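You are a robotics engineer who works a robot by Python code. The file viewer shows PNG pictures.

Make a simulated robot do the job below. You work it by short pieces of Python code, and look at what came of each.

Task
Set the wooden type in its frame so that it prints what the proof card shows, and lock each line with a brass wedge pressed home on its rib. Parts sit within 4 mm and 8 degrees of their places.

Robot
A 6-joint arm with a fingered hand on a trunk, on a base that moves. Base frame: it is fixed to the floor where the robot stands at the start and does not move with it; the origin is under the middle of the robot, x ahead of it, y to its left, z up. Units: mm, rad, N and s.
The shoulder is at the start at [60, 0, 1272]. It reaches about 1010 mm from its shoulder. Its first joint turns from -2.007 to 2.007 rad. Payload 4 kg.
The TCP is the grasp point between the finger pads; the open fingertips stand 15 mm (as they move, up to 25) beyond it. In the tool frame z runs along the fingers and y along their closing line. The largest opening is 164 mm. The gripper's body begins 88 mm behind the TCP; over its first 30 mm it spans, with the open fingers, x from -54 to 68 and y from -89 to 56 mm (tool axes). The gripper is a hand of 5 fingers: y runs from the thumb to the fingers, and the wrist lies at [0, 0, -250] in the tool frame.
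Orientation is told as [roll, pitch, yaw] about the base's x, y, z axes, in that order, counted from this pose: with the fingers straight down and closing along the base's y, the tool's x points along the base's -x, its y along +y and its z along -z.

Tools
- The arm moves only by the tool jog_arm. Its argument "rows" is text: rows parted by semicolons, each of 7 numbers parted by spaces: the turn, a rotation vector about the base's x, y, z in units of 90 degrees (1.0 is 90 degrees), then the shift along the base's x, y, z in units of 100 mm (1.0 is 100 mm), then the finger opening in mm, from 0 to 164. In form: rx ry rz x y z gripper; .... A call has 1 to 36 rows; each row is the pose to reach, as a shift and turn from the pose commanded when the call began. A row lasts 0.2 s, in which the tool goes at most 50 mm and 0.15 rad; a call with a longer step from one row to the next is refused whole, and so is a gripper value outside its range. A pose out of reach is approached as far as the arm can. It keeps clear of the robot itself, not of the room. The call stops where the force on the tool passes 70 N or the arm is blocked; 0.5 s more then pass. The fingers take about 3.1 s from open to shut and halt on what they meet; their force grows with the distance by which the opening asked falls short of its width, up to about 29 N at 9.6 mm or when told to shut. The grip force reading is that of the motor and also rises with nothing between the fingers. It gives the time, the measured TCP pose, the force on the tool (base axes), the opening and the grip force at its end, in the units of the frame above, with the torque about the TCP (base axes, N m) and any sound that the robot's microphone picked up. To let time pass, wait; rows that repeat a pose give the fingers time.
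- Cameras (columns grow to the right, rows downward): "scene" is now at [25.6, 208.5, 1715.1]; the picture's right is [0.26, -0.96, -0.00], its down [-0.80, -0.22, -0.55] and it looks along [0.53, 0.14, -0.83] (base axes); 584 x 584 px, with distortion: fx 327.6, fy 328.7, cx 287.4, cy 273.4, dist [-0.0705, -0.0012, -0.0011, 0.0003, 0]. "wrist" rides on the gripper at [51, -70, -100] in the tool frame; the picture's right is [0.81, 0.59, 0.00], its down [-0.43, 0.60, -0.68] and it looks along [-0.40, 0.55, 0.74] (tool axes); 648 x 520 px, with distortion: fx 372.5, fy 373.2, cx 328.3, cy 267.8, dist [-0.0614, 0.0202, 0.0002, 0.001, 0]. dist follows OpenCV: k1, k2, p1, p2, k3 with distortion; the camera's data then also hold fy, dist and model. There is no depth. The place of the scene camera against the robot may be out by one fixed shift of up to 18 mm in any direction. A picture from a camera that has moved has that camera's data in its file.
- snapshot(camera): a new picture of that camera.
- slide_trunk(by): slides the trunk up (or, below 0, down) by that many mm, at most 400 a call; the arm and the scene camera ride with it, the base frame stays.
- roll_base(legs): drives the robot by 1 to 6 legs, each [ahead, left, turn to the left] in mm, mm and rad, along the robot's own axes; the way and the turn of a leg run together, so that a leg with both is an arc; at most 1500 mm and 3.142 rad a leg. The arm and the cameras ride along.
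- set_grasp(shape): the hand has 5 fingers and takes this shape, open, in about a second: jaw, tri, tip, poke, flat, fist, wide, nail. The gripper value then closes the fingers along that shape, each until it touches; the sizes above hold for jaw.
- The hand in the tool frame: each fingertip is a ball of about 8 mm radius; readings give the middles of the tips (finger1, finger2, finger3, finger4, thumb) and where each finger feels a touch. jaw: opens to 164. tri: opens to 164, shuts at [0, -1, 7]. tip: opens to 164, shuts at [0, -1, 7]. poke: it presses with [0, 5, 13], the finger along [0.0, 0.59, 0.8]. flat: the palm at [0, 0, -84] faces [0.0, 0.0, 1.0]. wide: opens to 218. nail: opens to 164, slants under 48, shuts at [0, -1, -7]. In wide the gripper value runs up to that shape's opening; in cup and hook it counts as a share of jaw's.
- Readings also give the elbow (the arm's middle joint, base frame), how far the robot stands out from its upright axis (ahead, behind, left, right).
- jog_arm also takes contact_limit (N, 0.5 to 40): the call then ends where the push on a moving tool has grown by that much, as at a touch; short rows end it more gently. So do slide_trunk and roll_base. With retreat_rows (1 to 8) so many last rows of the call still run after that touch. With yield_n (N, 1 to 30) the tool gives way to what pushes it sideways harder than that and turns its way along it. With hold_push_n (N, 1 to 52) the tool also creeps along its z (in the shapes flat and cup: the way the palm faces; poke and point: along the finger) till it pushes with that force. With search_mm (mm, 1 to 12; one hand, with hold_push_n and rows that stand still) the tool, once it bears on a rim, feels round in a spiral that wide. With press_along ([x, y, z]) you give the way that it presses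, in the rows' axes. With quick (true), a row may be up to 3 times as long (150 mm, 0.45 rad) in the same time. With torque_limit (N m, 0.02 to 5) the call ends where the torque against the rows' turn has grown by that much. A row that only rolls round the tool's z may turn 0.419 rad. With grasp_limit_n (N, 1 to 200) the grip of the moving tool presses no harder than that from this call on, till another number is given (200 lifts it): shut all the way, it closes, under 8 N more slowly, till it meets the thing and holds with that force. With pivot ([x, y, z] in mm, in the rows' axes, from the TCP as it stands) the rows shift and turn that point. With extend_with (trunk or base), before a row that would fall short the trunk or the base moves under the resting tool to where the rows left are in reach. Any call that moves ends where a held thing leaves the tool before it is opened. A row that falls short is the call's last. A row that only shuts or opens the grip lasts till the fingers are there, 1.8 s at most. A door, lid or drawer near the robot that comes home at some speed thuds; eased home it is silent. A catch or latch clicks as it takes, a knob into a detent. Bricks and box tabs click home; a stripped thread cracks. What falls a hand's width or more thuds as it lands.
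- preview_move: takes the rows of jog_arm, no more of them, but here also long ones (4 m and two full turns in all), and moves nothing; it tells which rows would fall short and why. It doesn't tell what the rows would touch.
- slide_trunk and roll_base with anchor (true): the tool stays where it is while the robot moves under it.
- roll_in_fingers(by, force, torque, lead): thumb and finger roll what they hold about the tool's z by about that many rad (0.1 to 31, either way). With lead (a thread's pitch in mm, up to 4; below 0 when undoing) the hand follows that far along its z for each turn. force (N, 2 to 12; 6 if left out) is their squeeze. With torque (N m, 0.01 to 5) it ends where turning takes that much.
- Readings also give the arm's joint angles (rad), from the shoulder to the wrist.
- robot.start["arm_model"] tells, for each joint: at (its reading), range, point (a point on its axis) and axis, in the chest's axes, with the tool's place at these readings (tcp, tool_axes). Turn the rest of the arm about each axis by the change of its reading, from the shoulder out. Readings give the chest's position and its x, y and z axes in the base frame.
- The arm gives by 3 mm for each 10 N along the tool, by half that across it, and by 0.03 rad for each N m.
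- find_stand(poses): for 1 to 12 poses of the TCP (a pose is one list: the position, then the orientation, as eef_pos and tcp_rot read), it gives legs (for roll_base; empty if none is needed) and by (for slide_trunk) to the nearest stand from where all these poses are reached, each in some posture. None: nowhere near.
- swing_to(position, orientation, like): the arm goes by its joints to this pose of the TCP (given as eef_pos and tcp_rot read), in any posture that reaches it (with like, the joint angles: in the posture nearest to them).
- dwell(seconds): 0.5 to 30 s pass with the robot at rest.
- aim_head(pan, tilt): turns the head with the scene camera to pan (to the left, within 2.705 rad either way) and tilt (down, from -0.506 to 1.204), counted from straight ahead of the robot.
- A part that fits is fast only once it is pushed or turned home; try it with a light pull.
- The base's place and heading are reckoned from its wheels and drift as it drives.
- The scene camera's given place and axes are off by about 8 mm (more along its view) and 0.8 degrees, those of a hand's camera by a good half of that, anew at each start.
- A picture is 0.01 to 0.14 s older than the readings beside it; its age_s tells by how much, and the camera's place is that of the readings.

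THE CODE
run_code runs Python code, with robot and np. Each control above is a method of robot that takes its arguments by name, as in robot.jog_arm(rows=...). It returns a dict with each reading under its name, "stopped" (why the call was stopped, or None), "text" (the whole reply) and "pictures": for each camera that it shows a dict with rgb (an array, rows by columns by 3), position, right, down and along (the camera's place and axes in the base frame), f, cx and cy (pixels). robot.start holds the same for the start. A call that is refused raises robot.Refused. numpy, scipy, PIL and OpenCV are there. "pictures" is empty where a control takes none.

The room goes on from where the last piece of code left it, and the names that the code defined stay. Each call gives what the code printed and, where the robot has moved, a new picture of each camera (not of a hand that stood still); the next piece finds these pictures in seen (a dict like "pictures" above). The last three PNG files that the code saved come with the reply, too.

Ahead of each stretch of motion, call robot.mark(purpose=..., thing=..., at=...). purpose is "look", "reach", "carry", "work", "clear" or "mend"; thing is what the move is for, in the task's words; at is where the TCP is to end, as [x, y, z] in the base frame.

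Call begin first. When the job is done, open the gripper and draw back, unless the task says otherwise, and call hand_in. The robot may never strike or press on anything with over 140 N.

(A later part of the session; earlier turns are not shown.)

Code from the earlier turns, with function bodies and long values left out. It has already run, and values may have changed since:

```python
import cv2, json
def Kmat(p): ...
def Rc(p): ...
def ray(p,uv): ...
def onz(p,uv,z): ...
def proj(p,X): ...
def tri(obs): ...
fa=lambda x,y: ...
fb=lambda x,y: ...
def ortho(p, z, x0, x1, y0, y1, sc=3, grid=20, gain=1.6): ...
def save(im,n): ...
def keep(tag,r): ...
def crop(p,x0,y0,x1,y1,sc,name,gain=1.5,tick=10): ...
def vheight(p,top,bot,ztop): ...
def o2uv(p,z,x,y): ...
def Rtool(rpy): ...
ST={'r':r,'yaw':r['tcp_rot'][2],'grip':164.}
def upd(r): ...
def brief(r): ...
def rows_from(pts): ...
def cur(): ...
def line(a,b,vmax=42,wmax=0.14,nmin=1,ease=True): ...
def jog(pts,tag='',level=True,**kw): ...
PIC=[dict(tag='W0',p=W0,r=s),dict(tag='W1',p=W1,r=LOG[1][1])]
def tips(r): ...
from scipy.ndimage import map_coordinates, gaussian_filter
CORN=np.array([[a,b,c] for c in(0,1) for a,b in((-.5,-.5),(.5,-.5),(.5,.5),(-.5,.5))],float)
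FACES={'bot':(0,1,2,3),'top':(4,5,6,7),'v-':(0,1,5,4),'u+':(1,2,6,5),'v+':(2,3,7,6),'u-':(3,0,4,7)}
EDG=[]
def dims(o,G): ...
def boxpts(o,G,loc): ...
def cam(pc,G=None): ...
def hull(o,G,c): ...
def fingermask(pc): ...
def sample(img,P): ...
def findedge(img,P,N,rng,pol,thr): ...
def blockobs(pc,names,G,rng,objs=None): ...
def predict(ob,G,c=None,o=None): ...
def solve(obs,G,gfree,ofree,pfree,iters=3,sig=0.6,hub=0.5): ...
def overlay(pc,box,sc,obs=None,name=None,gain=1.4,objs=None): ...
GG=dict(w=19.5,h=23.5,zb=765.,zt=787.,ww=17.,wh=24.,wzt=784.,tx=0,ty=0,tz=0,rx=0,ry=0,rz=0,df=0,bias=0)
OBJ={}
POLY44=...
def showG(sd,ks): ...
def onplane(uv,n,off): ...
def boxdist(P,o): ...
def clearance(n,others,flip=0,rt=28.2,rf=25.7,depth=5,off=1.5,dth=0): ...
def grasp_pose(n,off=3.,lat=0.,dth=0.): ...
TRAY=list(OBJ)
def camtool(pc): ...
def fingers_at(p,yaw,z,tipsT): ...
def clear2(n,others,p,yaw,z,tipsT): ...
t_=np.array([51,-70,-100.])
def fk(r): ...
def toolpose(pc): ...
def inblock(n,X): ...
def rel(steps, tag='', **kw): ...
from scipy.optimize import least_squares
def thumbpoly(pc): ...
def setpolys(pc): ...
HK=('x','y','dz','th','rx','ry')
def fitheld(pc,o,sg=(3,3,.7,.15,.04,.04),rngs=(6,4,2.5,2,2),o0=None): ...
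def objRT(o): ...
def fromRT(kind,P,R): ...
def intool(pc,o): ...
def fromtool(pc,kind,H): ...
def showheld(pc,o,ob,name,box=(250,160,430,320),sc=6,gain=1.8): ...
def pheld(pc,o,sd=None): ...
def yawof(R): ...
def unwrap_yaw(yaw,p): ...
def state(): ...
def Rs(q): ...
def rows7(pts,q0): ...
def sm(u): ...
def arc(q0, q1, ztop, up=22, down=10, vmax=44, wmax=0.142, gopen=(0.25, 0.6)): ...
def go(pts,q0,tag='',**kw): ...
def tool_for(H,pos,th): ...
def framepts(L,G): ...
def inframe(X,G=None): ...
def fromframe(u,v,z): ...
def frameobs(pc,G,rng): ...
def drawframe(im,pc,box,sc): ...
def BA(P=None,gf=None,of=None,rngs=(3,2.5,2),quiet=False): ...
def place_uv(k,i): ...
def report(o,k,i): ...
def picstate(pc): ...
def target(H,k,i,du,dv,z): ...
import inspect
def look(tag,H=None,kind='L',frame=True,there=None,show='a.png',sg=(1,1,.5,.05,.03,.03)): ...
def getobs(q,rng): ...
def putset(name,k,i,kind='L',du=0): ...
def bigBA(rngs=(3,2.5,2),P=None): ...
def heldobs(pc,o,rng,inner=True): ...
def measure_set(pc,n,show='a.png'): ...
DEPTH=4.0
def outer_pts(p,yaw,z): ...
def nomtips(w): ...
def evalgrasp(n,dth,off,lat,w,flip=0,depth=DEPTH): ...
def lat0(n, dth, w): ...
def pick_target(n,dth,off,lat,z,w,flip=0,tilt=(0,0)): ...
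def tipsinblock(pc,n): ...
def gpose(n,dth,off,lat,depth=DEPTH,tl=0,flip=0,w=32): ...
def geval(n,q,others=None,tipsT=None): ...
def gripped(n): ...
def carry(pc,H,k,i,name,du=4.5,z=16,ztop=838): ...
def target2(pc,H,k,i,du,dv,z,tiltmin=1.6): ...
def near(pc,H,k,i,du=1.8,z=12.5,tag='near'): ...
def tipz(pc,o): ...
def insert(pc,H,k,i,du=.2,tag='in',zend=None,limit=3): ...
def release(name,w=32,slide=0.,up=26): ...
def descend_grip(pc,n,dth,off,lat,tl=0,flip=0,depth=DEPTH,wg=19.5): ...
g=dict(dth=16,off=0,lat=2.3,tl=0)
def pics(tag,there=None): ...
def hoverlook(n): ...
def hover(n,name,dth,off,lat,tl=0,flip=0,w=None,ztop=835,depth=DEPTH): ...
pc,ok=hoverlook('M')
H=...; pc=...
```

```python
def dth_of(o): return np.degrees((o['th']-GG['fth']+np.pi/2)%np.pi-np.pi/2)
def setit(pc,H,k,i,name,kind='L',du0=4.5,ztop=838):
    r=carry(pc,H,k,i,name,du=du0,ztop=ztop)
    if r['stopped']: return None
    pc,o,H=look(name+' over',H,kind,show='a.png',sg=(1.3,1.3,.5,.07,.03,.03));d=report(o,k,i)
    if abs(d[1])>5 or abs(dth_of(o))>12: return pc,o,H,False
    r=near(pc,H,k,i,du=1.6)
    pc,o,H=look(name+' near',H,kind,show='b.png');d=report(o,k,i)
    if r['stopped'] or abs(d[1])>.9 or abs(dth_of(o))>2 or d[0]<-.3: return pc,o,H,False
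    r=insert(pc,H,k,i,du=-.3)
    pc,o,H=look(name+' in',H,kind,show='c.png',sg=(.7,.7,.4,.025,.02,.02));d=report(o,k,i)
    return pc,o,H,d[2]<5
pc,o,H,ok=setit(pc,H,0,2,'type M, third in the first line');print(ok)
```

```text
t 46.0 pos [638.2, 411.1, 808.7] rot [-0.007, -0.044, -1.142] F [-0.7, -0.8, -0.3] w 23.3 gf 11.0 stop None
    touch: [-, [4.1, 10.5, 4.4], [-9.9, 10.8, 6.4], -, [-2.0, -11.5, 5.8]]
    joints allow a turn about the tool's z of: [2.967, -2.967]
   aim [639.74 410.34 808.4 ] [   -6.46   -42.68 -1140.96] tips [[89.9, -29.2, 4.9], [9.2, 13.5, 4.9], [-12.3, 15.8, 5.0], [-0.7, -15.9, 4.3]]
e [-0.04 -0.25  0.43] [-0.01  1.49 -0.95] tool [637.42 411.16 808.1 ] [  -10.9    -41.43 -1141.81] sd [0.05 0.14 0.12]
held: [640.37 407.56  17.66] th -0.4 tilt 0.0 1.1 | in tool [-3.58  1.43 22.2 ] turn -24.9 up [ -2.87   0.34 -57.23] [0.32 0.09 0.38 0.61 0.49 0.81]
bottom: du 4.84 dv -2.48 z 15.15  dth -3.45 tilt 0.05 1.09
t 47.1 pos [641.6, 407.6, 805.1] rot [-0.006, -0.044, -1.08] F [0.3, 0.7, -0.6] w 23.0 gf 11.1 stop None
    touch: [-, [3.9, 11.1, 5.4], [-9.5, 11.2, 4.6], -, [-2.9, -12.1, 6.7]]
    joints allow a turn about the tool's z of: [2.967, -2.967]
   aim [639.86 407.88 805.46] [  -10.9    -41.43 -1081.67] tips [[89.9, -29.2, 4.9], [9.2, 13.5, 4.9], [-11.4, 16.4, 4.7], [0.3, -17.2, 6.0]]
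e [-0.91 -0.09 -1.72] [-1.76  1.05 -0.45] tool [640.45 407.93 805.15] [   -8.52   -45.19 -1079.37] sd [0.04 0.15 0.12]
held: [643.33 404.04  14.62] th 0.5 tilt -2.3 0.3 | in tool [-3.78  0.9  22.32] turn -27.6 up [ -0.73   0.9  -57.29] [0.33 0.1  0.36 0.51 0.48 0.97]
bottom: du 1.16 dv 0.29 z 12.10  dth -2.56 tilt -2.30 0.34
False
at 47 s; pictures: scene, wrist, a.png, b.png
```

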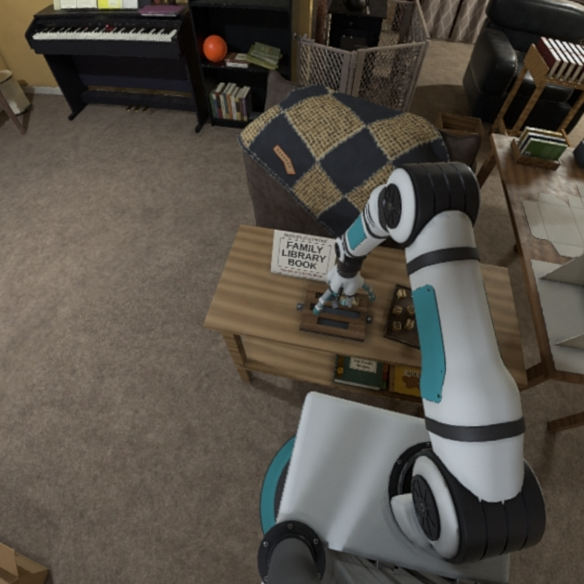

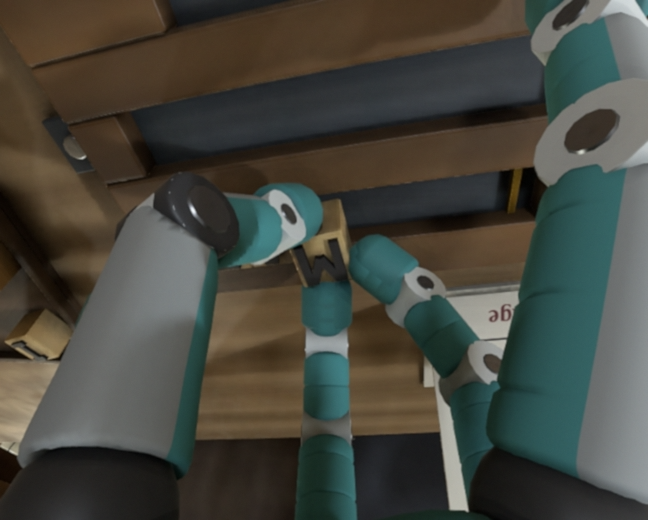

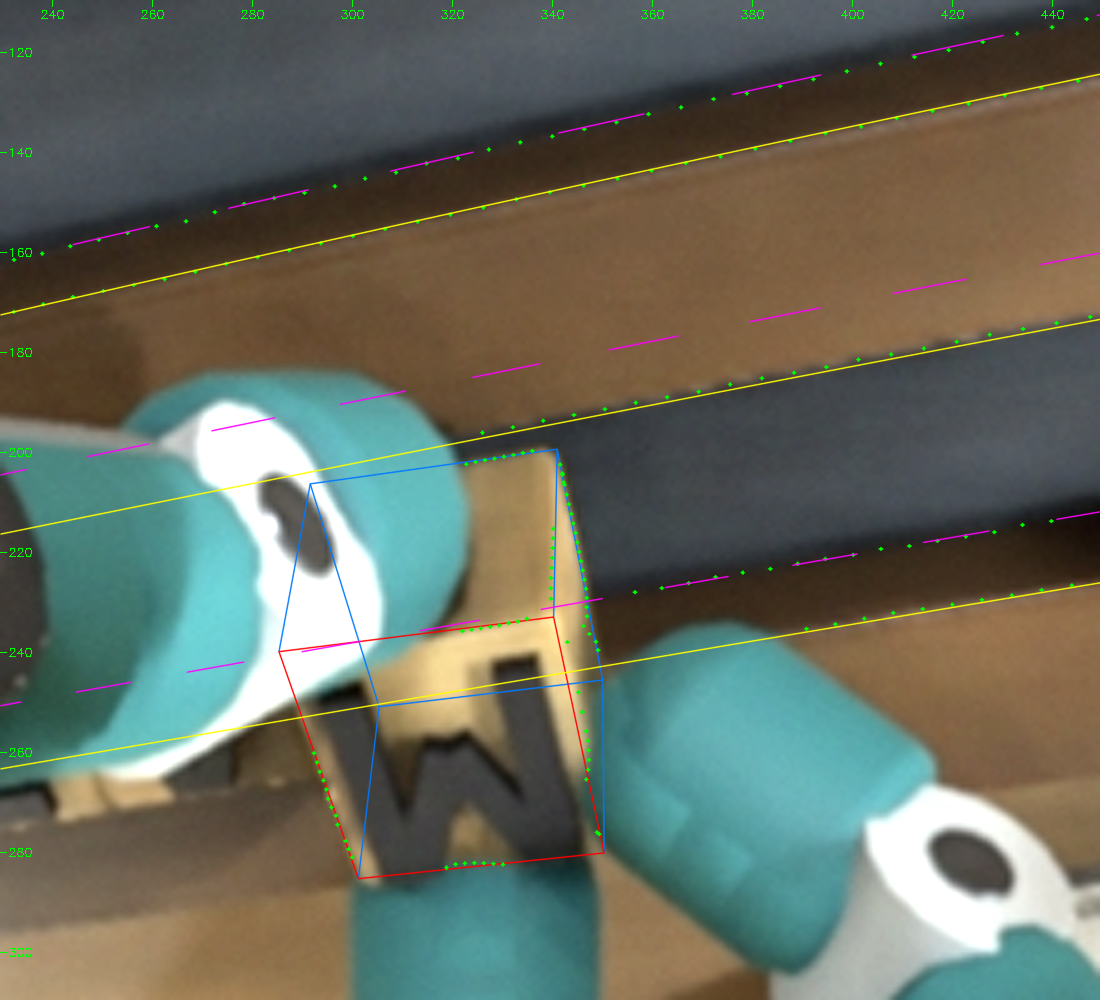

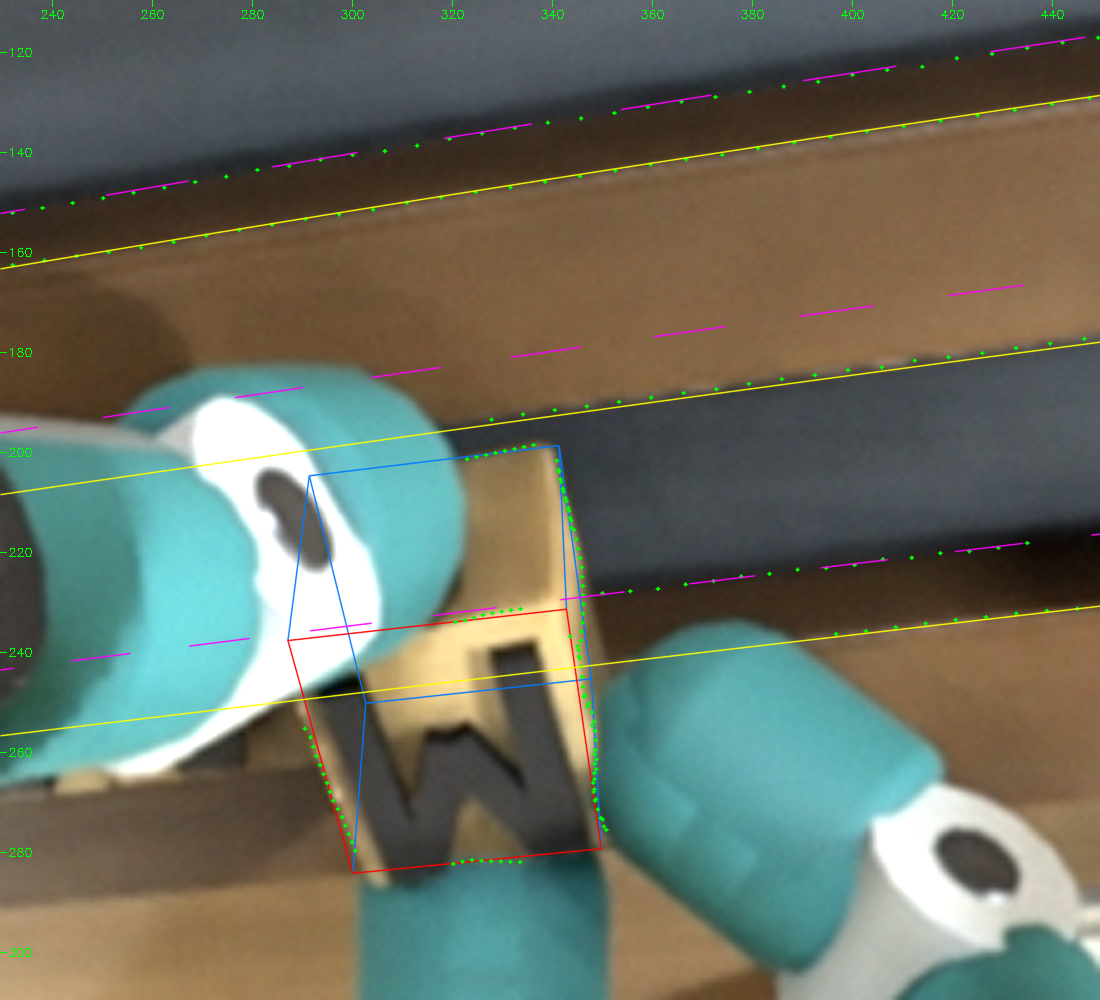

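```python
def _heldobs(pc,o,rng,inner=True):
    c=cam(pc);rgb=pc['p']['rgb'].astype(np.float32)
    sm_=gaussian_filter(rgb,(.6,.6,0));lum=sm_[...,0]*.6+sm_[...,1]*.4
    ch=(sm_[...,0]-sm_[...,2])/(sm_.sum(2)+25)*300     # hue of the wood, whatever the shade
    m=np.zeros(ch.shape,np.uint8);cv2.fillPoly(m,[np.array(pc['polys'][0],np.int32)],1)
    teal=((sm_[...,1]-sm_[...,0])>6)&((sm_[...,1]-sm_[...,0])>.15*sm_[...,1])&(sm_[...,2]<sm_[...,1]*1.12)
    P_,R_=toolpose(pc);T=P_+np.array(pc['r']['fingertips'])@R_.T;uv2=proj(c,T[1])[0]
    yy,xx=np.mgrid[:520,:648];f2=cv2.dilate((teal&(np.hypot(xx-uv2[0],yy-uv2[1])<36)&(xx>uv2[0]-32)).astype(np.uint8),np.ones((5,5)))
    side=pc.get('side',1)
    C=boxpts(o,GG,CORN);uv=proj(c,C);ctr=C.mean(0)
    front={k:np.dot(C[list(f)].mean(0)-ctr,c['position']-C[list(f)].mean(0))>0 for k,f in FACES.items()}
    thin={k:cv2.contourArea(uv[list(f)].astype(np.float32))/np.linalg.norm(uv[f[0]]-uv[f[2]])<7 for k,f in FACES.items()}
    out=[]
    for i,j,fs in EDG:
        nf=int(front[fs[0]])+int(front[fs[1]])
        if nf==0 or (nf==2 and (not inner or thin[fs[0]] or thin[fs[1]])): continue
        ln=np.linalg.norm(uv[i]-uv[j]);k=max(2,int(ln/2.));t=np.linspace(.08,.92,k)
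        d=(uv[j]-uv[i])/ln;nn=np.array([-d[1],d[0]])
        if nn@(uv[i]-uv.mean(0))<0: nn=-nn
        L=CORN[i]+t[:,None]*(CORN[j]-CORN[i]);N=np.tile(nn,(k,1));P=proj(c,boxpts(o,GG,L))
        if nf==1:
            tt,ok,g=findedge(ch,P,N,rng,-1,5)
            t2,ok2,g2=findedge(lum,P,N,min(rng,3),0,7)
            agree=ok&ok2&(np.abs(t2-tt)<1.1)
            tt=np.where(agree,(tt+t2)/2,np.where(ok,tt,t2));ok|=ok2
        else: tt,ok,g=findedge(lum,P,N,rng,0,4)
        Q=P+tt[:,None]*N;ok&=sample(m.astype(float),Q)<.01;qi=Q-2*N
        if side==1 and pc['r']['gripper_force']>1: ok&=sample(f2.astype(float),Q)<.01
        ok&=(sample(sm_[...,0],qi)>1.3*sample(sm_[...,2],qi))&(sample(sm_[...,0],qi)>sample(sm_[...,1],qi))
        if o['kind']=='L' and 'top' in fs:
            qo=Q+2*N;gl=(sample(lum,qo)<60)&(np.abs(sample(ch,qo))<9)
            if nn[1]>.6: ok&=~gl
        if ok.any(): out.append(dict(pc=pc,obj='held',L=L[ok],N=N[ok],Q=Q[ok],w=1. if nf==1 else .4))
    return out
def refit(pc,H,kind='L',name='a.png',sg=(1,1,.5,.05,.03,.03)):
    o,ob,sd=fitheld(pc,fromtool(pc,kind,H),sg=sg,rngs=(4,2.5,2));pc['held']=o;H=pheld(pc,o,sd)
    box=(260,170,400,310);im=showheld(pc,o,ob,None,box,5)
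    return o,H,im
Hm=intool(PIC[-3],PIC[-3]['held']);ims=[]
for q in PIC[-3:]:
    o,Hm,im=refit(q,Hm);ims.append(im)
H=Hm;report(o,0,2);save(np.hstack(ims[1:]),'a.png')
ims=[]
for tag in('A near','A in'):
    q=[x for x in PIC if x['tag']==tag][0];qq=[x for x in PIC if x['tag']=='A over'][0]
    o_,_,im=refit(q,intool(qq,qq['held']));report(o_,0,1);ims.append(im)
save(np.hstack(ims),'b.png')
```

```text
held: [568.66 176.97   0.74] th -106.8 tilt -1.1 -6.5 | in tool [-1.77  1.78 20.98] turn -20.7 up [ -6.    -1.53 -56.96] [0.14 0.28 0.31 0.59 1.01 0.66]
held: [639.7  408.36  18.29] th 0.8 tilt 2.3 1.3 | in tool [-2.61  1.15 21.53] turn -23.7 up [ -4.99  -0.35 -57.08] [0.32 0.11 0.38 0.78 0.67 0.81]
held: [642.89 405.02  15.  ] th 5.0 tilt 0.8 0.7 | in tool [-2.74  0.97 21.89] turn -23.1 up [ -3.65  -0.25 -57.18] [0.31 0.1  0.36 0.68 0.55 0.84]
bottom: du 2.16 dv -0.10 z 12.48  dth 1.95 tilt 0.83 0.71
held: [643.77 384.01  15.63] th 2.4 tilt -0.6 -1.0 | in tool [-2.75  1.26 24.1 ] turn -26.4 up [  1.03  -0.38 -57.29] [0.29 0.08 0.39 0.53 0.44 0.73]
bottom: du 1.53 dv -0.35 z 13.12  dth -0.67 tilt -0.60 -0.98
held: [643.9  385.34   4.08] th 2.4 tilt 2.3 0.6 | in tool [-1.86  2.25 23.99] turn -26.3 up [ -2.19  -0.48 -57.26] [0.49 0.09 0.43 0.74 0.49 0.82]
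bottom: du 2.85 dv -0.15 z 1.56  dth -0.66 tilt 2.26 0.60
at 47 s; pictures: a.png, b.png
```

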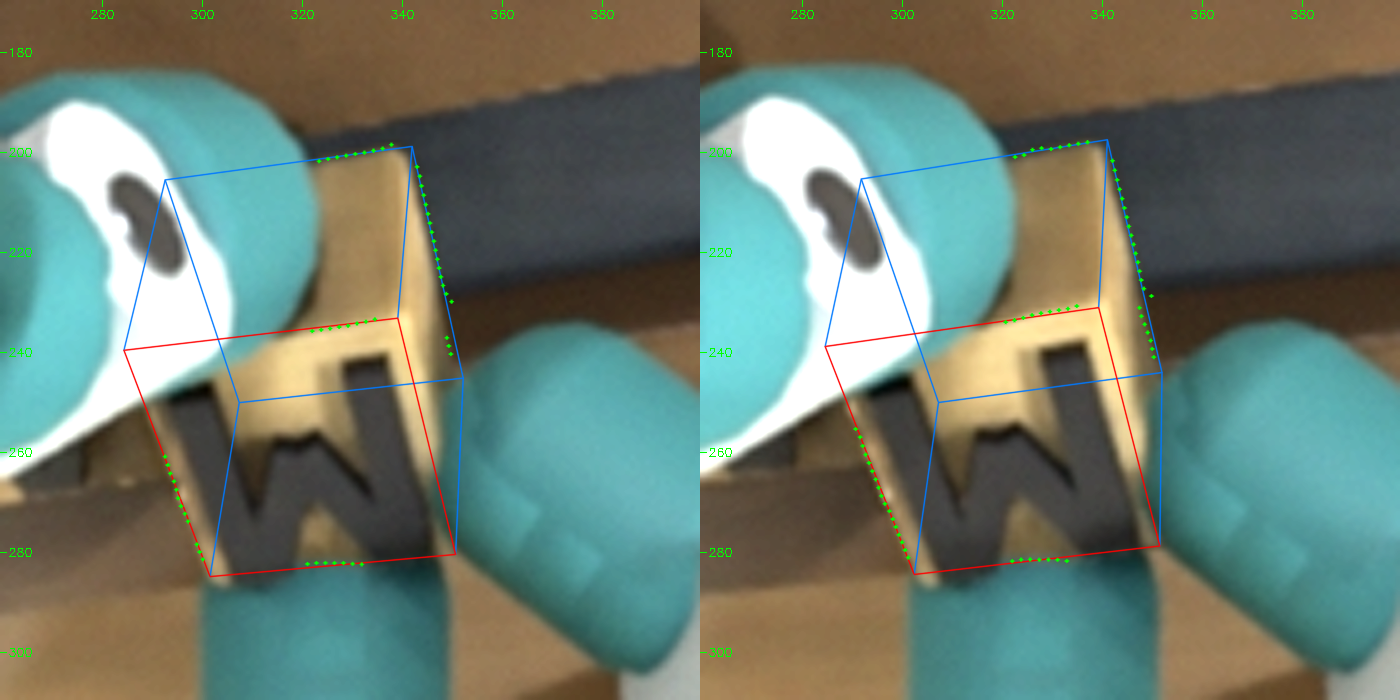

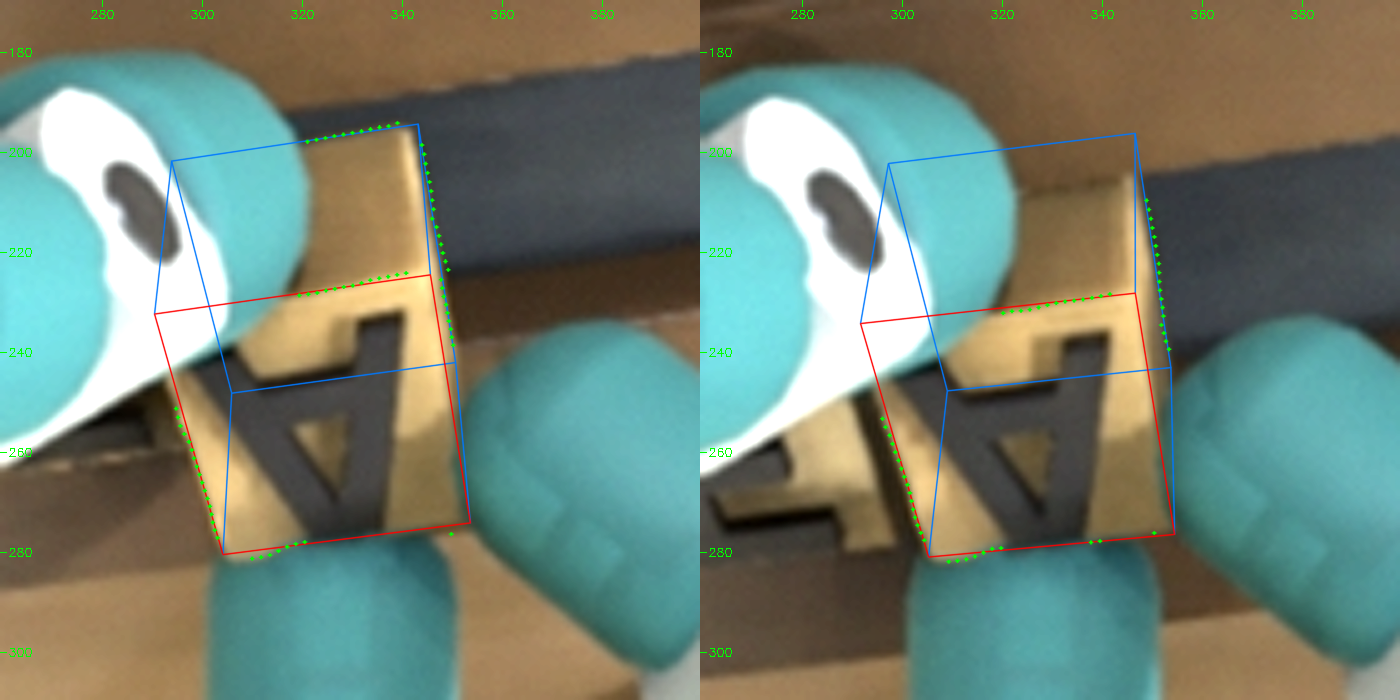

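```python
old=inspect.getsource(_heldobs) if False else None
def _heldobs(pc,o,rng,inner=True):
    c=cam(pc)
    if 'pre' not in pc:
        rgb=pc['p']['rgb'].astype(np.float32);sm_=gaussian_filter(rgb,(.6,.6,0));lum=sm_[...,0]*.6+sm_[...,1]*.4
        ch=(sm_[...,0]-sm_[...,2])/(sm_.sum(2)+60)*300;rb=sm_[...,0]-.85*sm_[...,2]
        m=np.zeros(ch.shape,np.uint8);cv2.fillPoly(m,[np.array(pc['polys'][0],np.int32)],1)
        teal=((sm_[...,1]-sm_[...,0])>6)&((sm_[...,1]-sm_[...,0])>.15*sm_[...,1])&(sm_[...,2]<sm_[...,1]*1.12)
        P_,R_=toolpose(pc);T=P_+np.array(pc['r']['fingertips'])@R_.T;uv2=proj(c,T[1])[0];yy,xx=np.mgrid[:520,:648]
        f2=cv2.dilate((teal&(np.hypot(xx-uv2[0],yy-uv2[1])<36)&(xx>uv2[0]-32)).astype(np.uint8),np.ones((5,5)))
        pc['pre']=(sm_,lum,ch,rb,m.astype(np.float32),f2.astype(np.float32),cv2.dilate(teal.astype(np.uint8),np.ones((3,3))))
    sm_,lum,ch,rb,m,f2,teal=pc['pre']
    C=boxpts(o,GG,CORN);uv=proj(c,C);ctr=C.mean(0)
    front={k:np.dot(C[list(f)].mean(0)-ctr,c['position']-C[list(f)].mean(0))>0 for k,f in FACES.items()}
    thin={k:cv2.contourArea(uv[list(f)].astype(np.float32))/np.linalg.norm(uv[f[0]]-uv[f[2]])<6 for k,f in FACES.items()}
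    out=[]
    for i,j,fs in EDG:
        nf=int(front[fs[0]])+int(front[fs[1]])
        if nf==0 or (nf==2 and (not inner or thin[fs[0]] or thin[fs[1]])): continue
        ln=np.linalg.norm(uv[i]-uv[j]);k=max(2,int(ln/2.));t=np.linspace(.08,.92,k)
        d=(uv[j]-uv[i])/ln;nn=np.array([-d[1],d[0]])
        if nn@(uv[i]-uv.mean(0))<0: nn=-nn
        L=CORN[i]+t[:,None]*(CORN[j]-CORN[i]);N=np.tile(nn,(k,1));P=proj(c,boxpts(o,GG,L))
        if nf==1:
            tt,ok,g=findedge(ch,P,N,rng,-1,4)
            t1,ok1,g1=findedge(rb,P+(tt[:,None]-.4)*N,N,1.25,-1,3);tt=tt-.4+t1*ok1
            t2,ok2,g2=findedge(lum,P,N,min(rng,3),0,7)
            tt=np.where(ok,tt,t2);ok|=ok2
        else: tt,ok,g=findedge(lum,P,N,rng,0,4)
        Q=P+tt[:,None]*N;ok&=sample(m,Q)<.01;qi=Q-2*N
        if pc['r']['gripper_force']>1: ok&=sample(f2,Q)<.01
        ok&=(sample(sm_[...,0],qi)>1.3*sample(sm_[...,2],qi))&(sample(sm_[...,0],qi)>sample(sm_[...,1],qi))
        if o['kind']=='L' and 'top' in fs and nn[1]>.6:
            qo=Q+2*N;ok&=~((sample(lum,qo)<60)&(np.abs(sample(ch,qo))<9))
        if ok.any(): out.append(dict(pc=pc,obj='held',L=L[ok],N=N[ok],Q=Q[ok],w=1. if nf==1 else .4))
    return out
LSD=cv2.createLineSegmentDetector(cv2.LSD_REFINE_ADV,.8,.6,1.,15.)
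def strokes(pc,o):
    if o['kind']!='L': return []
    c=cam(pc);sm_,lum,ch,rb,m,f2,teal=pc['pre'];sc=5
    us=np.arange(-9.3,9.3,1/sc);vs=np.arange(-11.5,11.5,1/sc);U,V=np.meshgrid(us,vs)
    loc=lambda u,v:np.c_[np.ravel(u)/GG['w'],np.ravel(v)/GG['h'],np.full(np.size(u),1.05)]
    uv=proj(c,boxpts(o,GG,loc(U,V)));I=sample(lum,uv).reshape(U.shape)
    bad=((sample(m,uv)>.01)|(sample(teal.astype(np.float32),uv)>.01)).reshape(U.shape)
    I=np.clip(np.sqrt(I/max(np.percentile(I,90),1))*240,0,255).astype(np.uint8)
    S=LSD.detect(I)[0];out=[]
    for x0,y0,x1,y1 in ([] if S is None else S.reshape(-1,4)):
        ln=np.hypot(x1-x0,y1-y0)/sc;an=np.degrees(np.arctan2(y1-y0,x1-x0))%180
        ax=0 if min(an,180-an)<6 else 1 if abs(an-90)<6 else None
        if ax is None or ln<3.2: continue
        t=np.linspace(0,1,9);xs=np.clip(x0+t*(x1-x0),0,U.shape[1]-1).astype(int);ys=np.clip(y0+t*(y1-y0),0,U.shape[0]-1).astype(int)
        if bad[ys,xs].mean()>.15: continue
        t=np.linspace(.12,.88,max(3,int(ln*1.2)));P=proj(c,boxpts(o,GG,loc(-9.3+(x0+t*(x1-x0))/sc,-11.5+(y0+t*(y1-y0))/sc)))
        d=P[-1]-P[0];d/=np.linalg.norm(d);N=np.tile([-d[1],d[0]],(len(P),1));tt,ok,g=findedge(lum,P,N,1.25,0,4)
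        Q=P+tt[:,None]*N;dk=np.minimum(sample(ch,Q+2*N),sample(ch,Q-2*N))
        ok&=dk<14
        if ok.sum()>=3: out.append((1-ax,Q[ok]))   # index of the coordinate that is constant: 0=u, 1=v
    return out
def fitheld(pc,o,sg=(3,3,.7,.15,.04,.04),rngs=(6,4,2.5,2,2),o0=None):
    o=dict(o);[o.setdefault(k,0.) for k in HK];x0=np.array([(o0 or o).get(k,0) for k in HK]);c=cam(pc);st=[]
    for n_,rng in enumerate(rngs):
        ob=heldobs(pc,o,rng)
        if n_>=len(rngs)-2 and not pc.get('nostroke'): st=[(a_,Q,ray(c,Q)) for a_,Q in strokes(pc,o)]
        L=np.vstack([b['L'] for b in ob]);N=np.vstack([b['N'] for b in ob]);Q=np.vstack([b['Q'] for b in ob]);w=np.concatenate([np.full(len(b['L']),b['w']) for b in ob])
        h=rng/4;rob=lambda e,h:np.sign(e)*h*np.sqrt(np.log1p((e/h)**2))
        def f(x):
            oo=dict(o,**dict(zip(HK,x)))
            e=((proj(c,boxpts(oo,GG,L))-Q)*N).sum(1)+GG['bias']*(w==1);E=[rob(e,h)*w/.7,(x-x0)/sg]
            if st:
                p,R=objRT(oo);cp=(c['position']-p)@R
                for a_,_,d in st:
                    d=d@R;X=cp+d*((21.5-cp[2])/d[:,2:3]);y=X[:,1-a_];E.append(rob((y-y.mean())*(2.6 if a_==0 else 2.),.35)/.25)
            return np.concatenate(E)
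        S=least_squares(f,[o[k] for k in HK],x_scale=[1,1,1,.05,.05,.05]);o.update(dict(zip(HK,S.x)))
    sd=np.sqrt(np.diag(np.linalg.inv(S.jac.T@S.jac)))
    return o,ob+[dict(Q=q[1],L=[],obj='stroke') for q in st],sd
ims=[];Hm=(np.array([-3.09,1.74,21.62]),H[1])
for q in PIC[-3:]:
    o,Hm,im=refit(q,Hm,sg=(1.3,1.3,.3,.07,.04,.04));ims.append(im)
H=Hm;report(o,0,2);save(np.hstack(ims[1:]),'a.png')
ims=[]
for tag in('A near','A in'):
    q=[x for x in PIC if x['tag']==tag][0]
    o_,_,im=refit(q,intool(qq,qq['held']));report(o_,0,1);ims.append(im)
save(np.hstack(ims),'b.png')
```

```text
held: [568.27 176.95   0.27] th -106.9 tilt 0.0 -6.3 | in tool [-2.17  1.78 21.44] turn -20.8 up [ -5.87  -0.41 -57.  ] [0.12 0.25 0.24 0.59 0.98 0.6 ]
held: [639.96 407.79  18.13] th 0.3 tilt 0.5 1.6 | in tool [-3.23  1.15 21.72] turn -24.1 up [ -3.43   0.61 -57.19] [0.26 0.09 0.28 0.43 0.49 0.79]
held: [643.28 404.64  15.04] th 5.7 tilt -0.5 0.2 | in tool [-3.25  1.13 21.88] turn -22.4 up [ -2.23  -0.09 -57.26] [0.26 0.08 0.27 0.36 0.43 0.84]
bottom: du 1.76 dv 0.27 z 12.52  dth 2.63 tilt -0.51 0.18
held: [644.07 383.79  15.69] th 4.0 tilt -0.7 -1.4 | in tool [-3.09  1.42 24.05] turn -24.7 up [  1.29  -0.7  -57.28] [0.28 0.07 0.38 0.48 0.42 0.67]
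bottom: du 1.30 dv -0.07 z 13.17  dth 0.95 tilt -0.67 -1.38
held: [643.93 384.94   4.03] th 2.9 tilt 1.3 0.7 | in tool [-2.22  2.09 24.04] turn -25.8 up [ -1.38   0.12 -57.28] [0.49 0.08 0.43 0.64 0.45 0.8 ]
bottom: du 2.46 dv -0.14 z 1.52  dth -0.19 tilt 1.26 0.73
at 47 s; pictures: a.png, b.png
```

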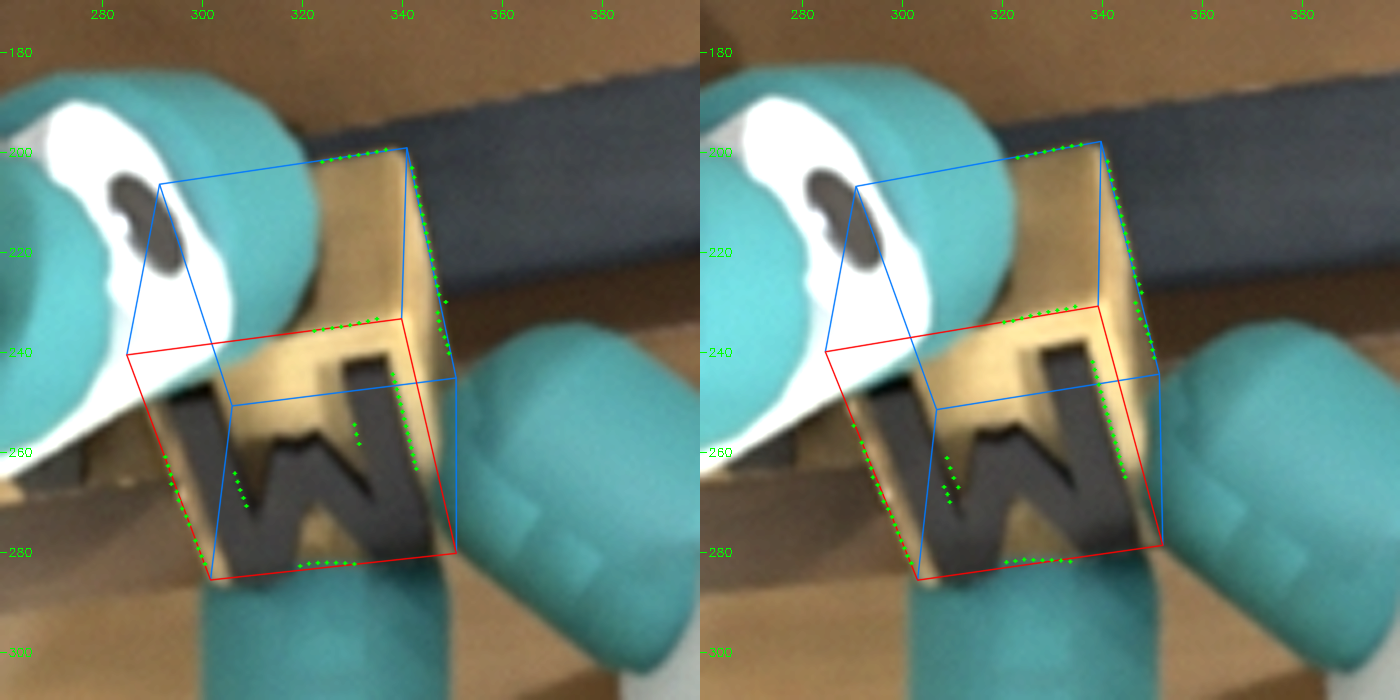

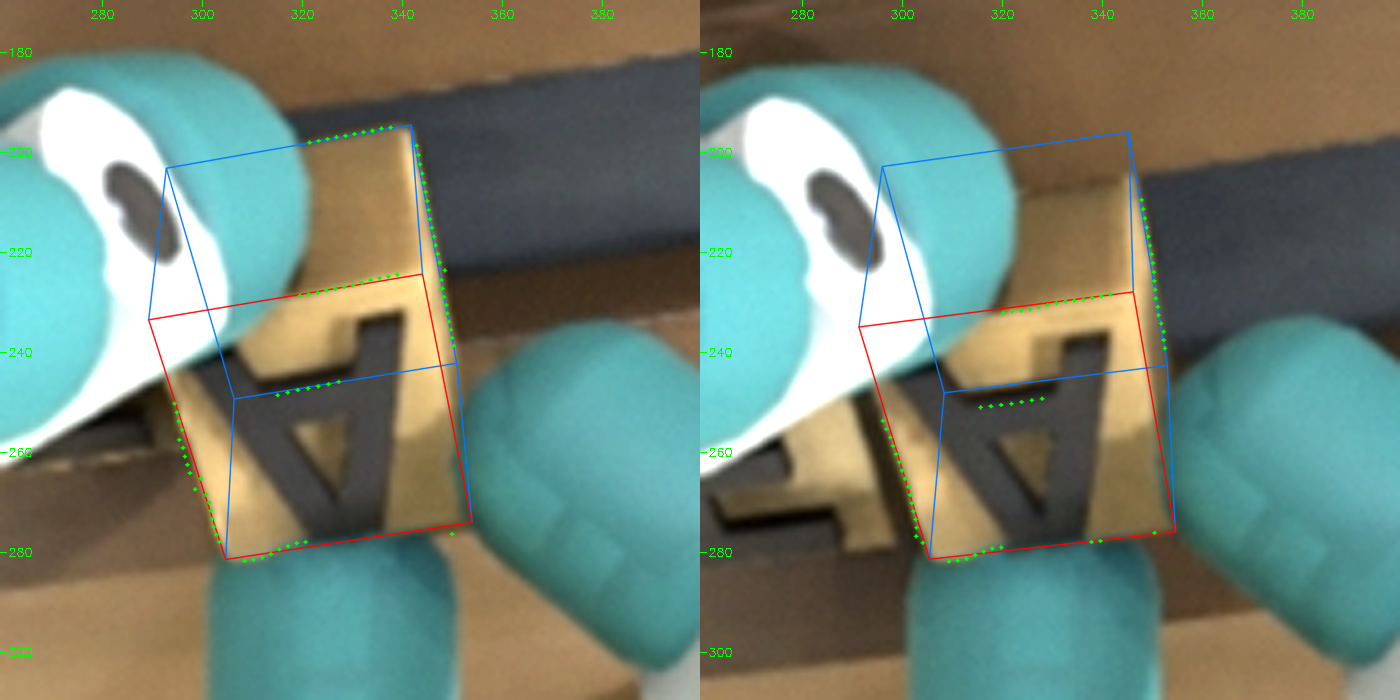

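```python
def insert(pc,H,k,i,du=-.3,tag='in',zend=None,limit=3,dv=0.):
    o=fromtool(pc,'L',H);d=inframe(objRT(o)[0])-[*place_uv(k,i),0]
    if zend is None: zend=max(1.,18.8-tipz(pc,o).min())
    u1=max(min(d[0],du+2.),du+1.2)
    q0,a1=target2(pc,H,k,i,u1,dv,max(d[2]-1,min(d[2],11.5)),99);_,a2=target2(pc,H,k,i,u1,dv,7.5,99);_,a3=target2(pc,H,k,i,du,dv,zend,99)
    print('zend',zend);r=go([a1,a2,a3],q0,tag,contact_limit=limit);return r
r=insert(pc,H,0,2)
pc,o,H=look('M in',H,'L',show='c.png',sg=(.7,.7,.4,.03,.02,.02));d=report(o,0,2);print(r['fingertips'])
```

```text
zend 3.0369372059400455
t 48.1 pos [640.8, 405.1, 795.8] rot [-0.01, -0.046, -1.126] F [-1.1, 0.6, 0.3] w 23.0 gf 10.2 stop None
    touch: [-, [4.0, 11.3, 6.5], [-8.9, 10.3, 5.0], -, [-2.1, -12.1, 5.7]]
    joints allow a turn about the tool's z of: [2.967, -2.967]
   aim [640.44 405.98 795.67] [   -8.52   -45.19 -1125.31] tips [[89.9, -29.2, 4.9], [8.7, 13.5, 5.3], [-11.4, 16.4, 4.7], [0.3, -17.2, 6.0]]
e [-0.27 -0.24 -1.08] [-0.78  1.3  -1.65] tool [641.36 404.95 795.55] [  -11.07   -43.36 -1127.46] sd [0.04 0.2  0.12]
held: [643.47 402.1    5.36] th 2.8 tilt 1.0 1.0 | in tool [-2.54  0.93 21.92] turn -22.6 up [ -3.84  -0.17 -57.17] [0.38 0.1  0.34 0.26 0.48 0.69]
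bottom: du -0.78 dv 0.32 z 2.84  dth -0.33 tilt 1.03 1.00
[[89.9, -29.2, 4.9], [8.7, 13.5, 5.3], [-11.4, 16.4, 4.7], [-89.1, -27.5, 5.3], [0.3, -17.2, 6.0]]
at 48 s; pictures: scene, wrist, c.png
```

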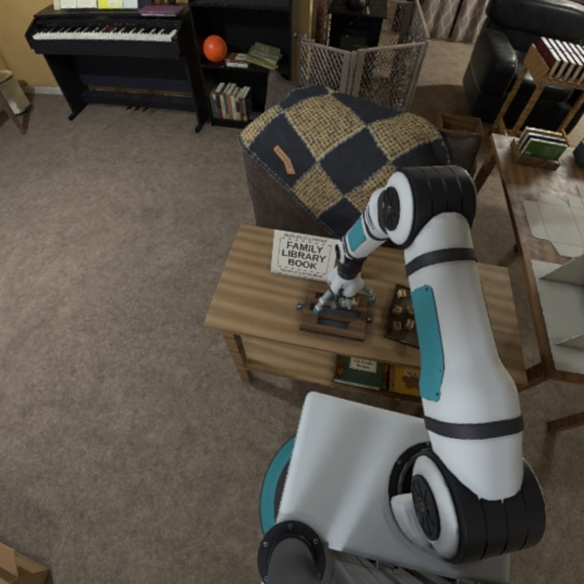

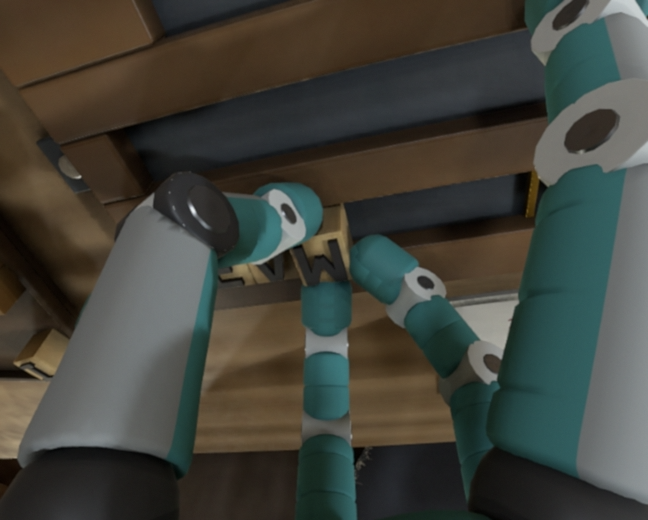

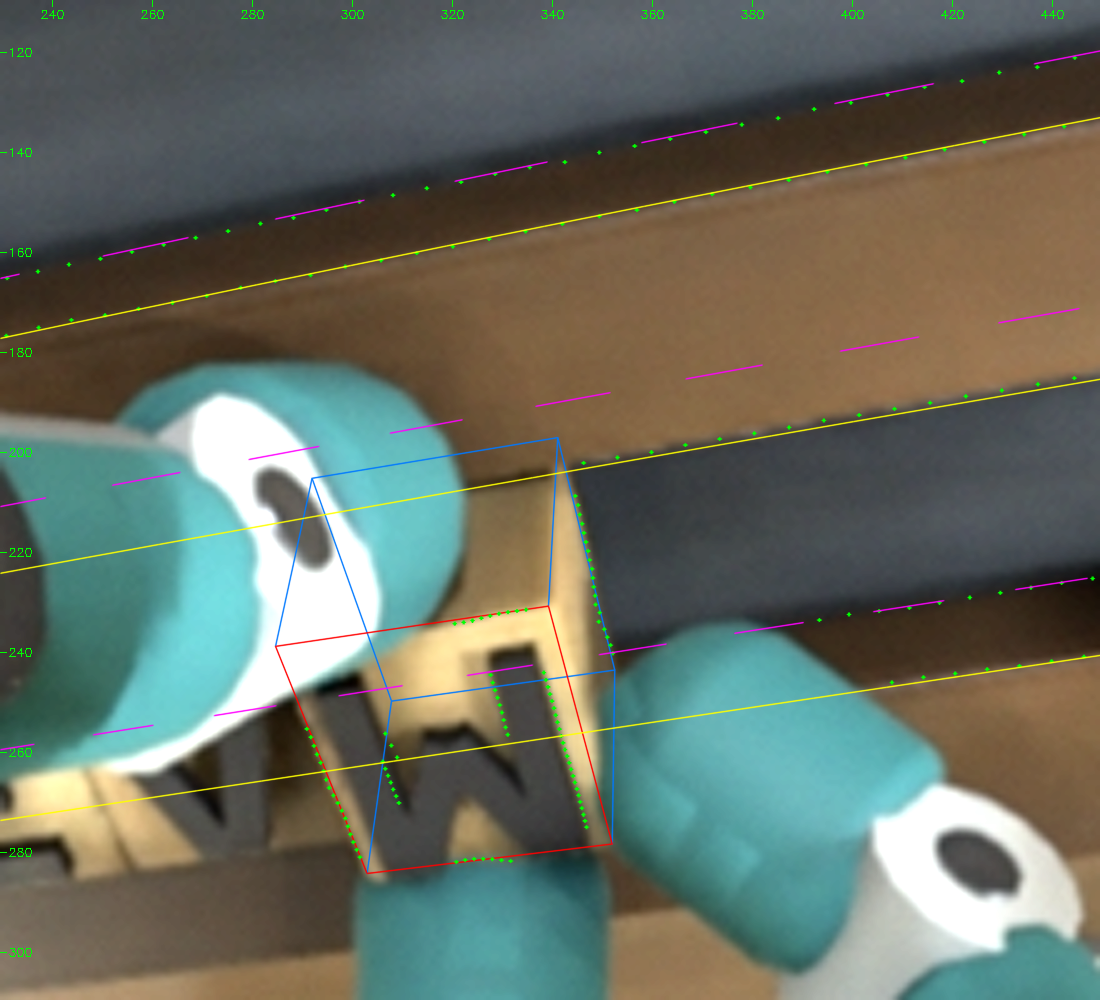

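```python
r=release('type M',32)
putset('sM',0,2,du=-.5)
pc,obs=look('M up');measure_set(pc,'sM')
for n in('I1','I2'):
  for dth in(18,22): print(n,dth,geval(n,gpose(n,dth,0,2.3)))
```

```text
t 50.1 pos [642.5, 403.9, 821.2] rot [-0.008, -0.046, -1.126] F [0.1, 0.3, -0.3] w 32.3 gf 0.1 stop None
    joints allow a turn about the tool's z of: [2.967, -2.967]
   tips [[113.0, -37.2, -10.6], [14.3, 18.5, 7.4], [-14.4, 20.0, 7.0], [-113.3, -37.5, -11.1], [-0.7, -24.6, 5.8]]
e [ 0.03  0.11 -1.  ] [ 0.28  0.48 -0.19] tool [642.32 403.8  822.03] [   -8.9    -45.1  -1126.62] sd [0.06 0.18 0.15]
bottom: du 0.24 dv -0.16 z 0.06  dth -0.41 tilt 0.40 0.09
I1 18 (array([3.65, 2.5 , 2.5 ]), {}, {}, 787.8, 787.8)
I1 22 (array([4.42, 2.96, 1.94]), {}, {}, 787.8, 787.8)
I2 18 (array([3.65, 2.5 , 2.5 ]), {}, {}, 787.8, 787.8)
I2 22 (array([4.42, 2.96, 1.94]), {}, {}, 787.8, 787.8)
at 50 s; pictures: scene, wrist, a.png
```

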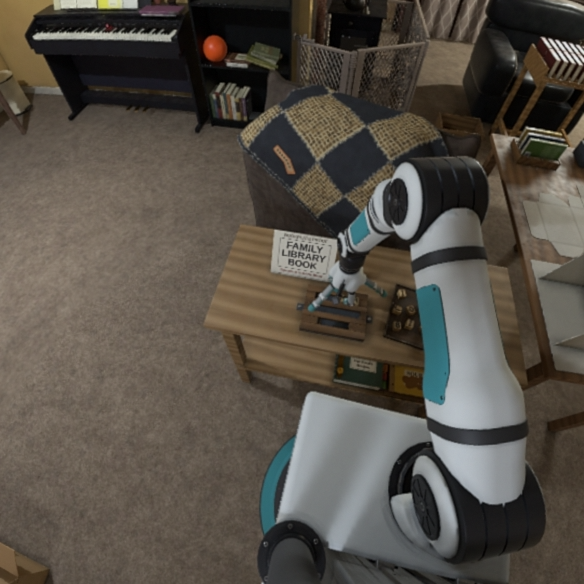

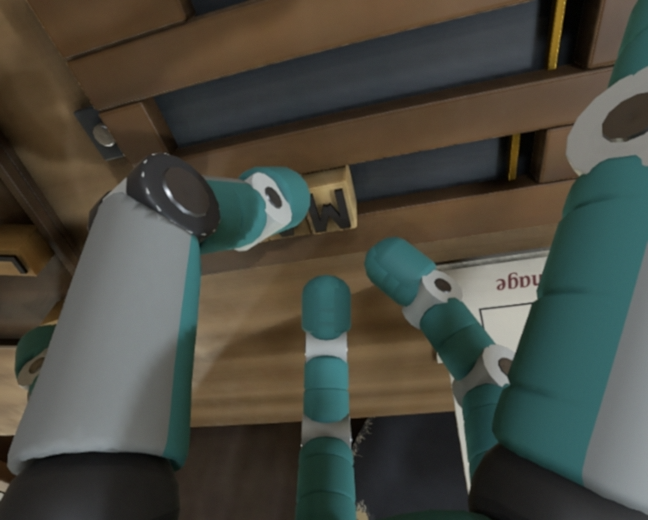

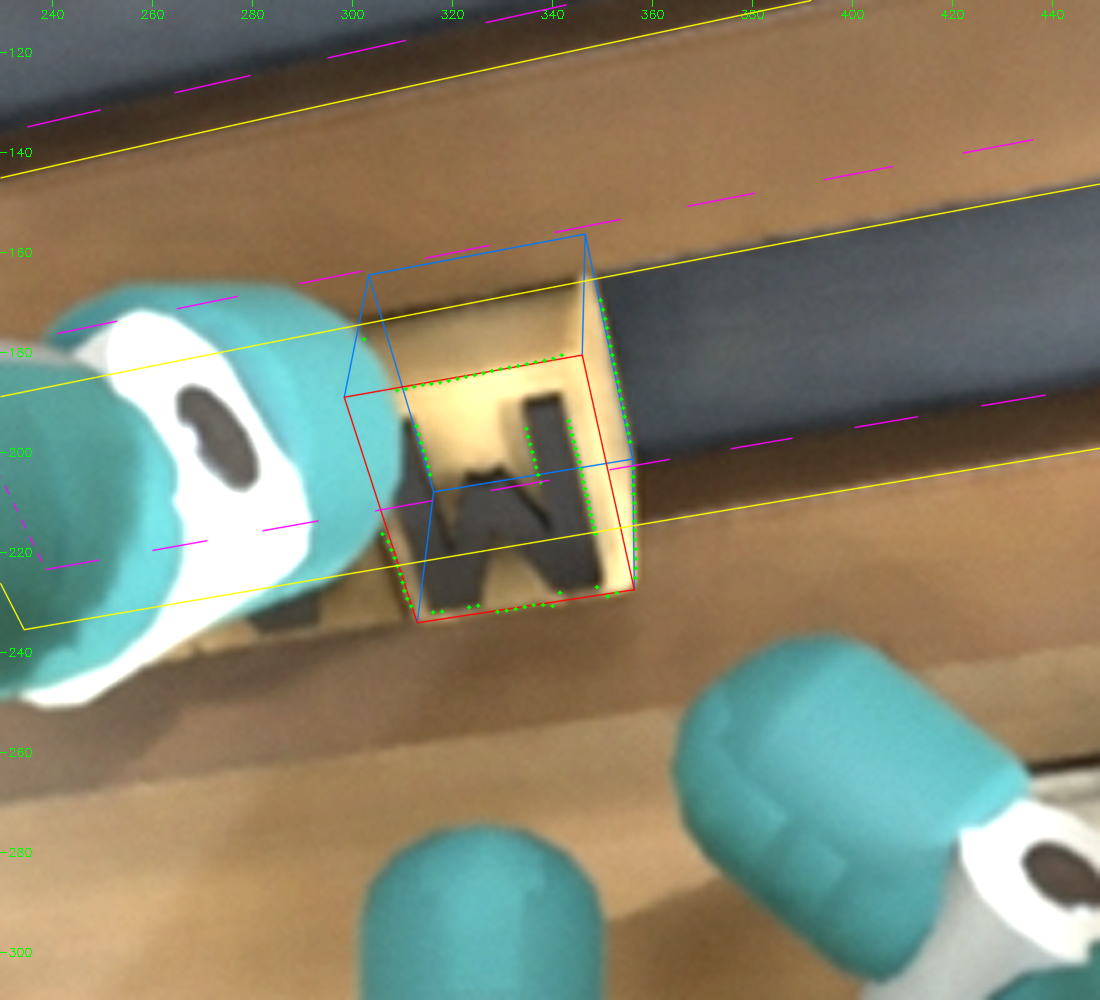

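```python
use=[q for q in PIC if not any(t in q['tag'] for t in(' in',' near'))]
obs,sd=bigBA(rngs=(2.5,2),P=use)
g=dict(dth=21,off=0,lat=2.3,tl=0)
pc,ok=hover('I1','type I',**g)
if ok:
    r=descend_grip(pc,'I1',wg=20.5,**g)
    if not r['stopped']: pc,o,H=gripped('I1')
```

```text
fit 0.183 4491
{'w': ((19.61), (0.04)), 'h': ((23.65), (0.04)), 'zb': ((768.35), (0.54)), 'zt': ((788.79), (0.53)), 'ww': ((15.96), (0.12)), 'wh': ((24.06), (0.14)), 'wzt': ((788.5), (0.55)), 'tx': ((0.49), (0.28)), 'ty': ((0.87), (0.41)), 'tz': ((-1.68), (0.5)), 'rx': ((-0.0037), (0.0007)), 'ry': ((-0.0043), (0.001)), 'rz': ((0.0027), (0.001)), 'df': ((0.0012), (0.0011)), 'bias': ((0.18), (0.03))}
{'fx': ((602.65), (0.27)), 'fy': ((339.69), (0.27)), 'fth': ((0.05), (0.0)), 'zf': ((780.71), (0.49)), 'zs': ((771.01), (0.5)), 'sw': ((25.36), (0.06)), 'v0': ((44.13), (0.08)), 'v2': ((-44.25), (0.09)), 'uR0': ((10.03), (0.45)), 'uR2': ((30.62), (0.11)), 'uL0': ((150.53), (1.29)), 'uL1': ((160.76), (1.28)), 'uL2': ((130.28), (1.8))}
fth 2.9974019278154533
plan (array([4.25, 2.88, 2.12]), {}, {}, 787.8, 787.8)
t 51.8 pos [709.9, 219.8, 809.7] rot [0.002, 0.0, -0.955] F [0.6, -0.1, -0.4] w 32.3 gf 0.0 stop None
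    joints allow a turn about the tool's z of: [3.665, -2.269]
   aim [712.2  218.29 810.79] [   0.      0.   -956.36] tips [[111.7, -37.1, -11.1], [14.3, 18.5, 7.4], [-14.4, 20.0, 7.0], [-0.7, -24.6, 5.8]]
e [-0.28  0.98 -0.99] [-1.37 -1.1  -2.64] tool [710.18 218.99 809.96] [   2.3    -1.6  -956.79] sd [0.07 0.06 0.14]
edge points on it 32 residuals {'I1': 0.4, 'B1': 0.49, 'L2': 0.52, 'O1': 0.32, 'A1': 0.18}
own fit shift -0.20 0.83 -0.5
with real tips (array([4.48, 4.01, 2.89]), {}, {}, 787.8, 787.8)
t 53.0 pos [712.0, 217.9, 788.8] rot [0.002, 0.0, -0.957] F [-0.3, 0.5, 0.4] w 32.3 gf 0.0 stop None
    joints allow a turn about the tool's z of: [3.665, -2.269]
   aim [712.09 218.71 790.79] [   2.3   -1.6 -960.7] tips [[111.7, -37.1, -11.1], [14.3, 18.5, 7.4], [-14.4, 20.0, 7.0], [-0.7, -24.6, 5.8]]
t 54.1 pos [712.1, 217.9, 789.2] rot [0.002, -0.002, -0.957] F [0.5, -0.5, -0.7] w 23.1 gf 8.3 stop None
    mean force: [0.32, -0.05, 0.02]
    touch: [-, [5.0, 10.1, 6.5], [-8.2, 9.7, 6.2], -, [-1.7, -12.2, 6.5]]
    joints allow a turn about the tool's z of: [3.665, -2.269]
   tips [[105.4, -33.2, -4.0], [9.8, 12.9, 4.9], [-11.0, 15.9, 5.1], [-105.5, -34.2, -3.8], [-0.1, -18.5, 6.4]]
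e [-0.11  0.67 -1.34] [-0.91 -0.45 -1.26] tool [712.35 218.15 790.79] [   2.98   -1.18 -957.28] sd [0.07 0.08 0.17]
held: [713.98 217.21   0.82] th 14.8 tilt 4.8 1.5 | in tool [-1.68  0.73 21.62] turn -20.3 up [ -4.83  -1.32 -57.08] [0.3  0.09 0.3  0.43 0.51 0.65]
tips (v,u,z) [  7.31  16.4   15.41  17.34  -2.01  16.89 -18.7   -3.85  15.47] moved 1.322192908717625 0.7354132343986066 0.8927531759605096
at 54 s; pictures: scene, wrist, b.png, a.png
```

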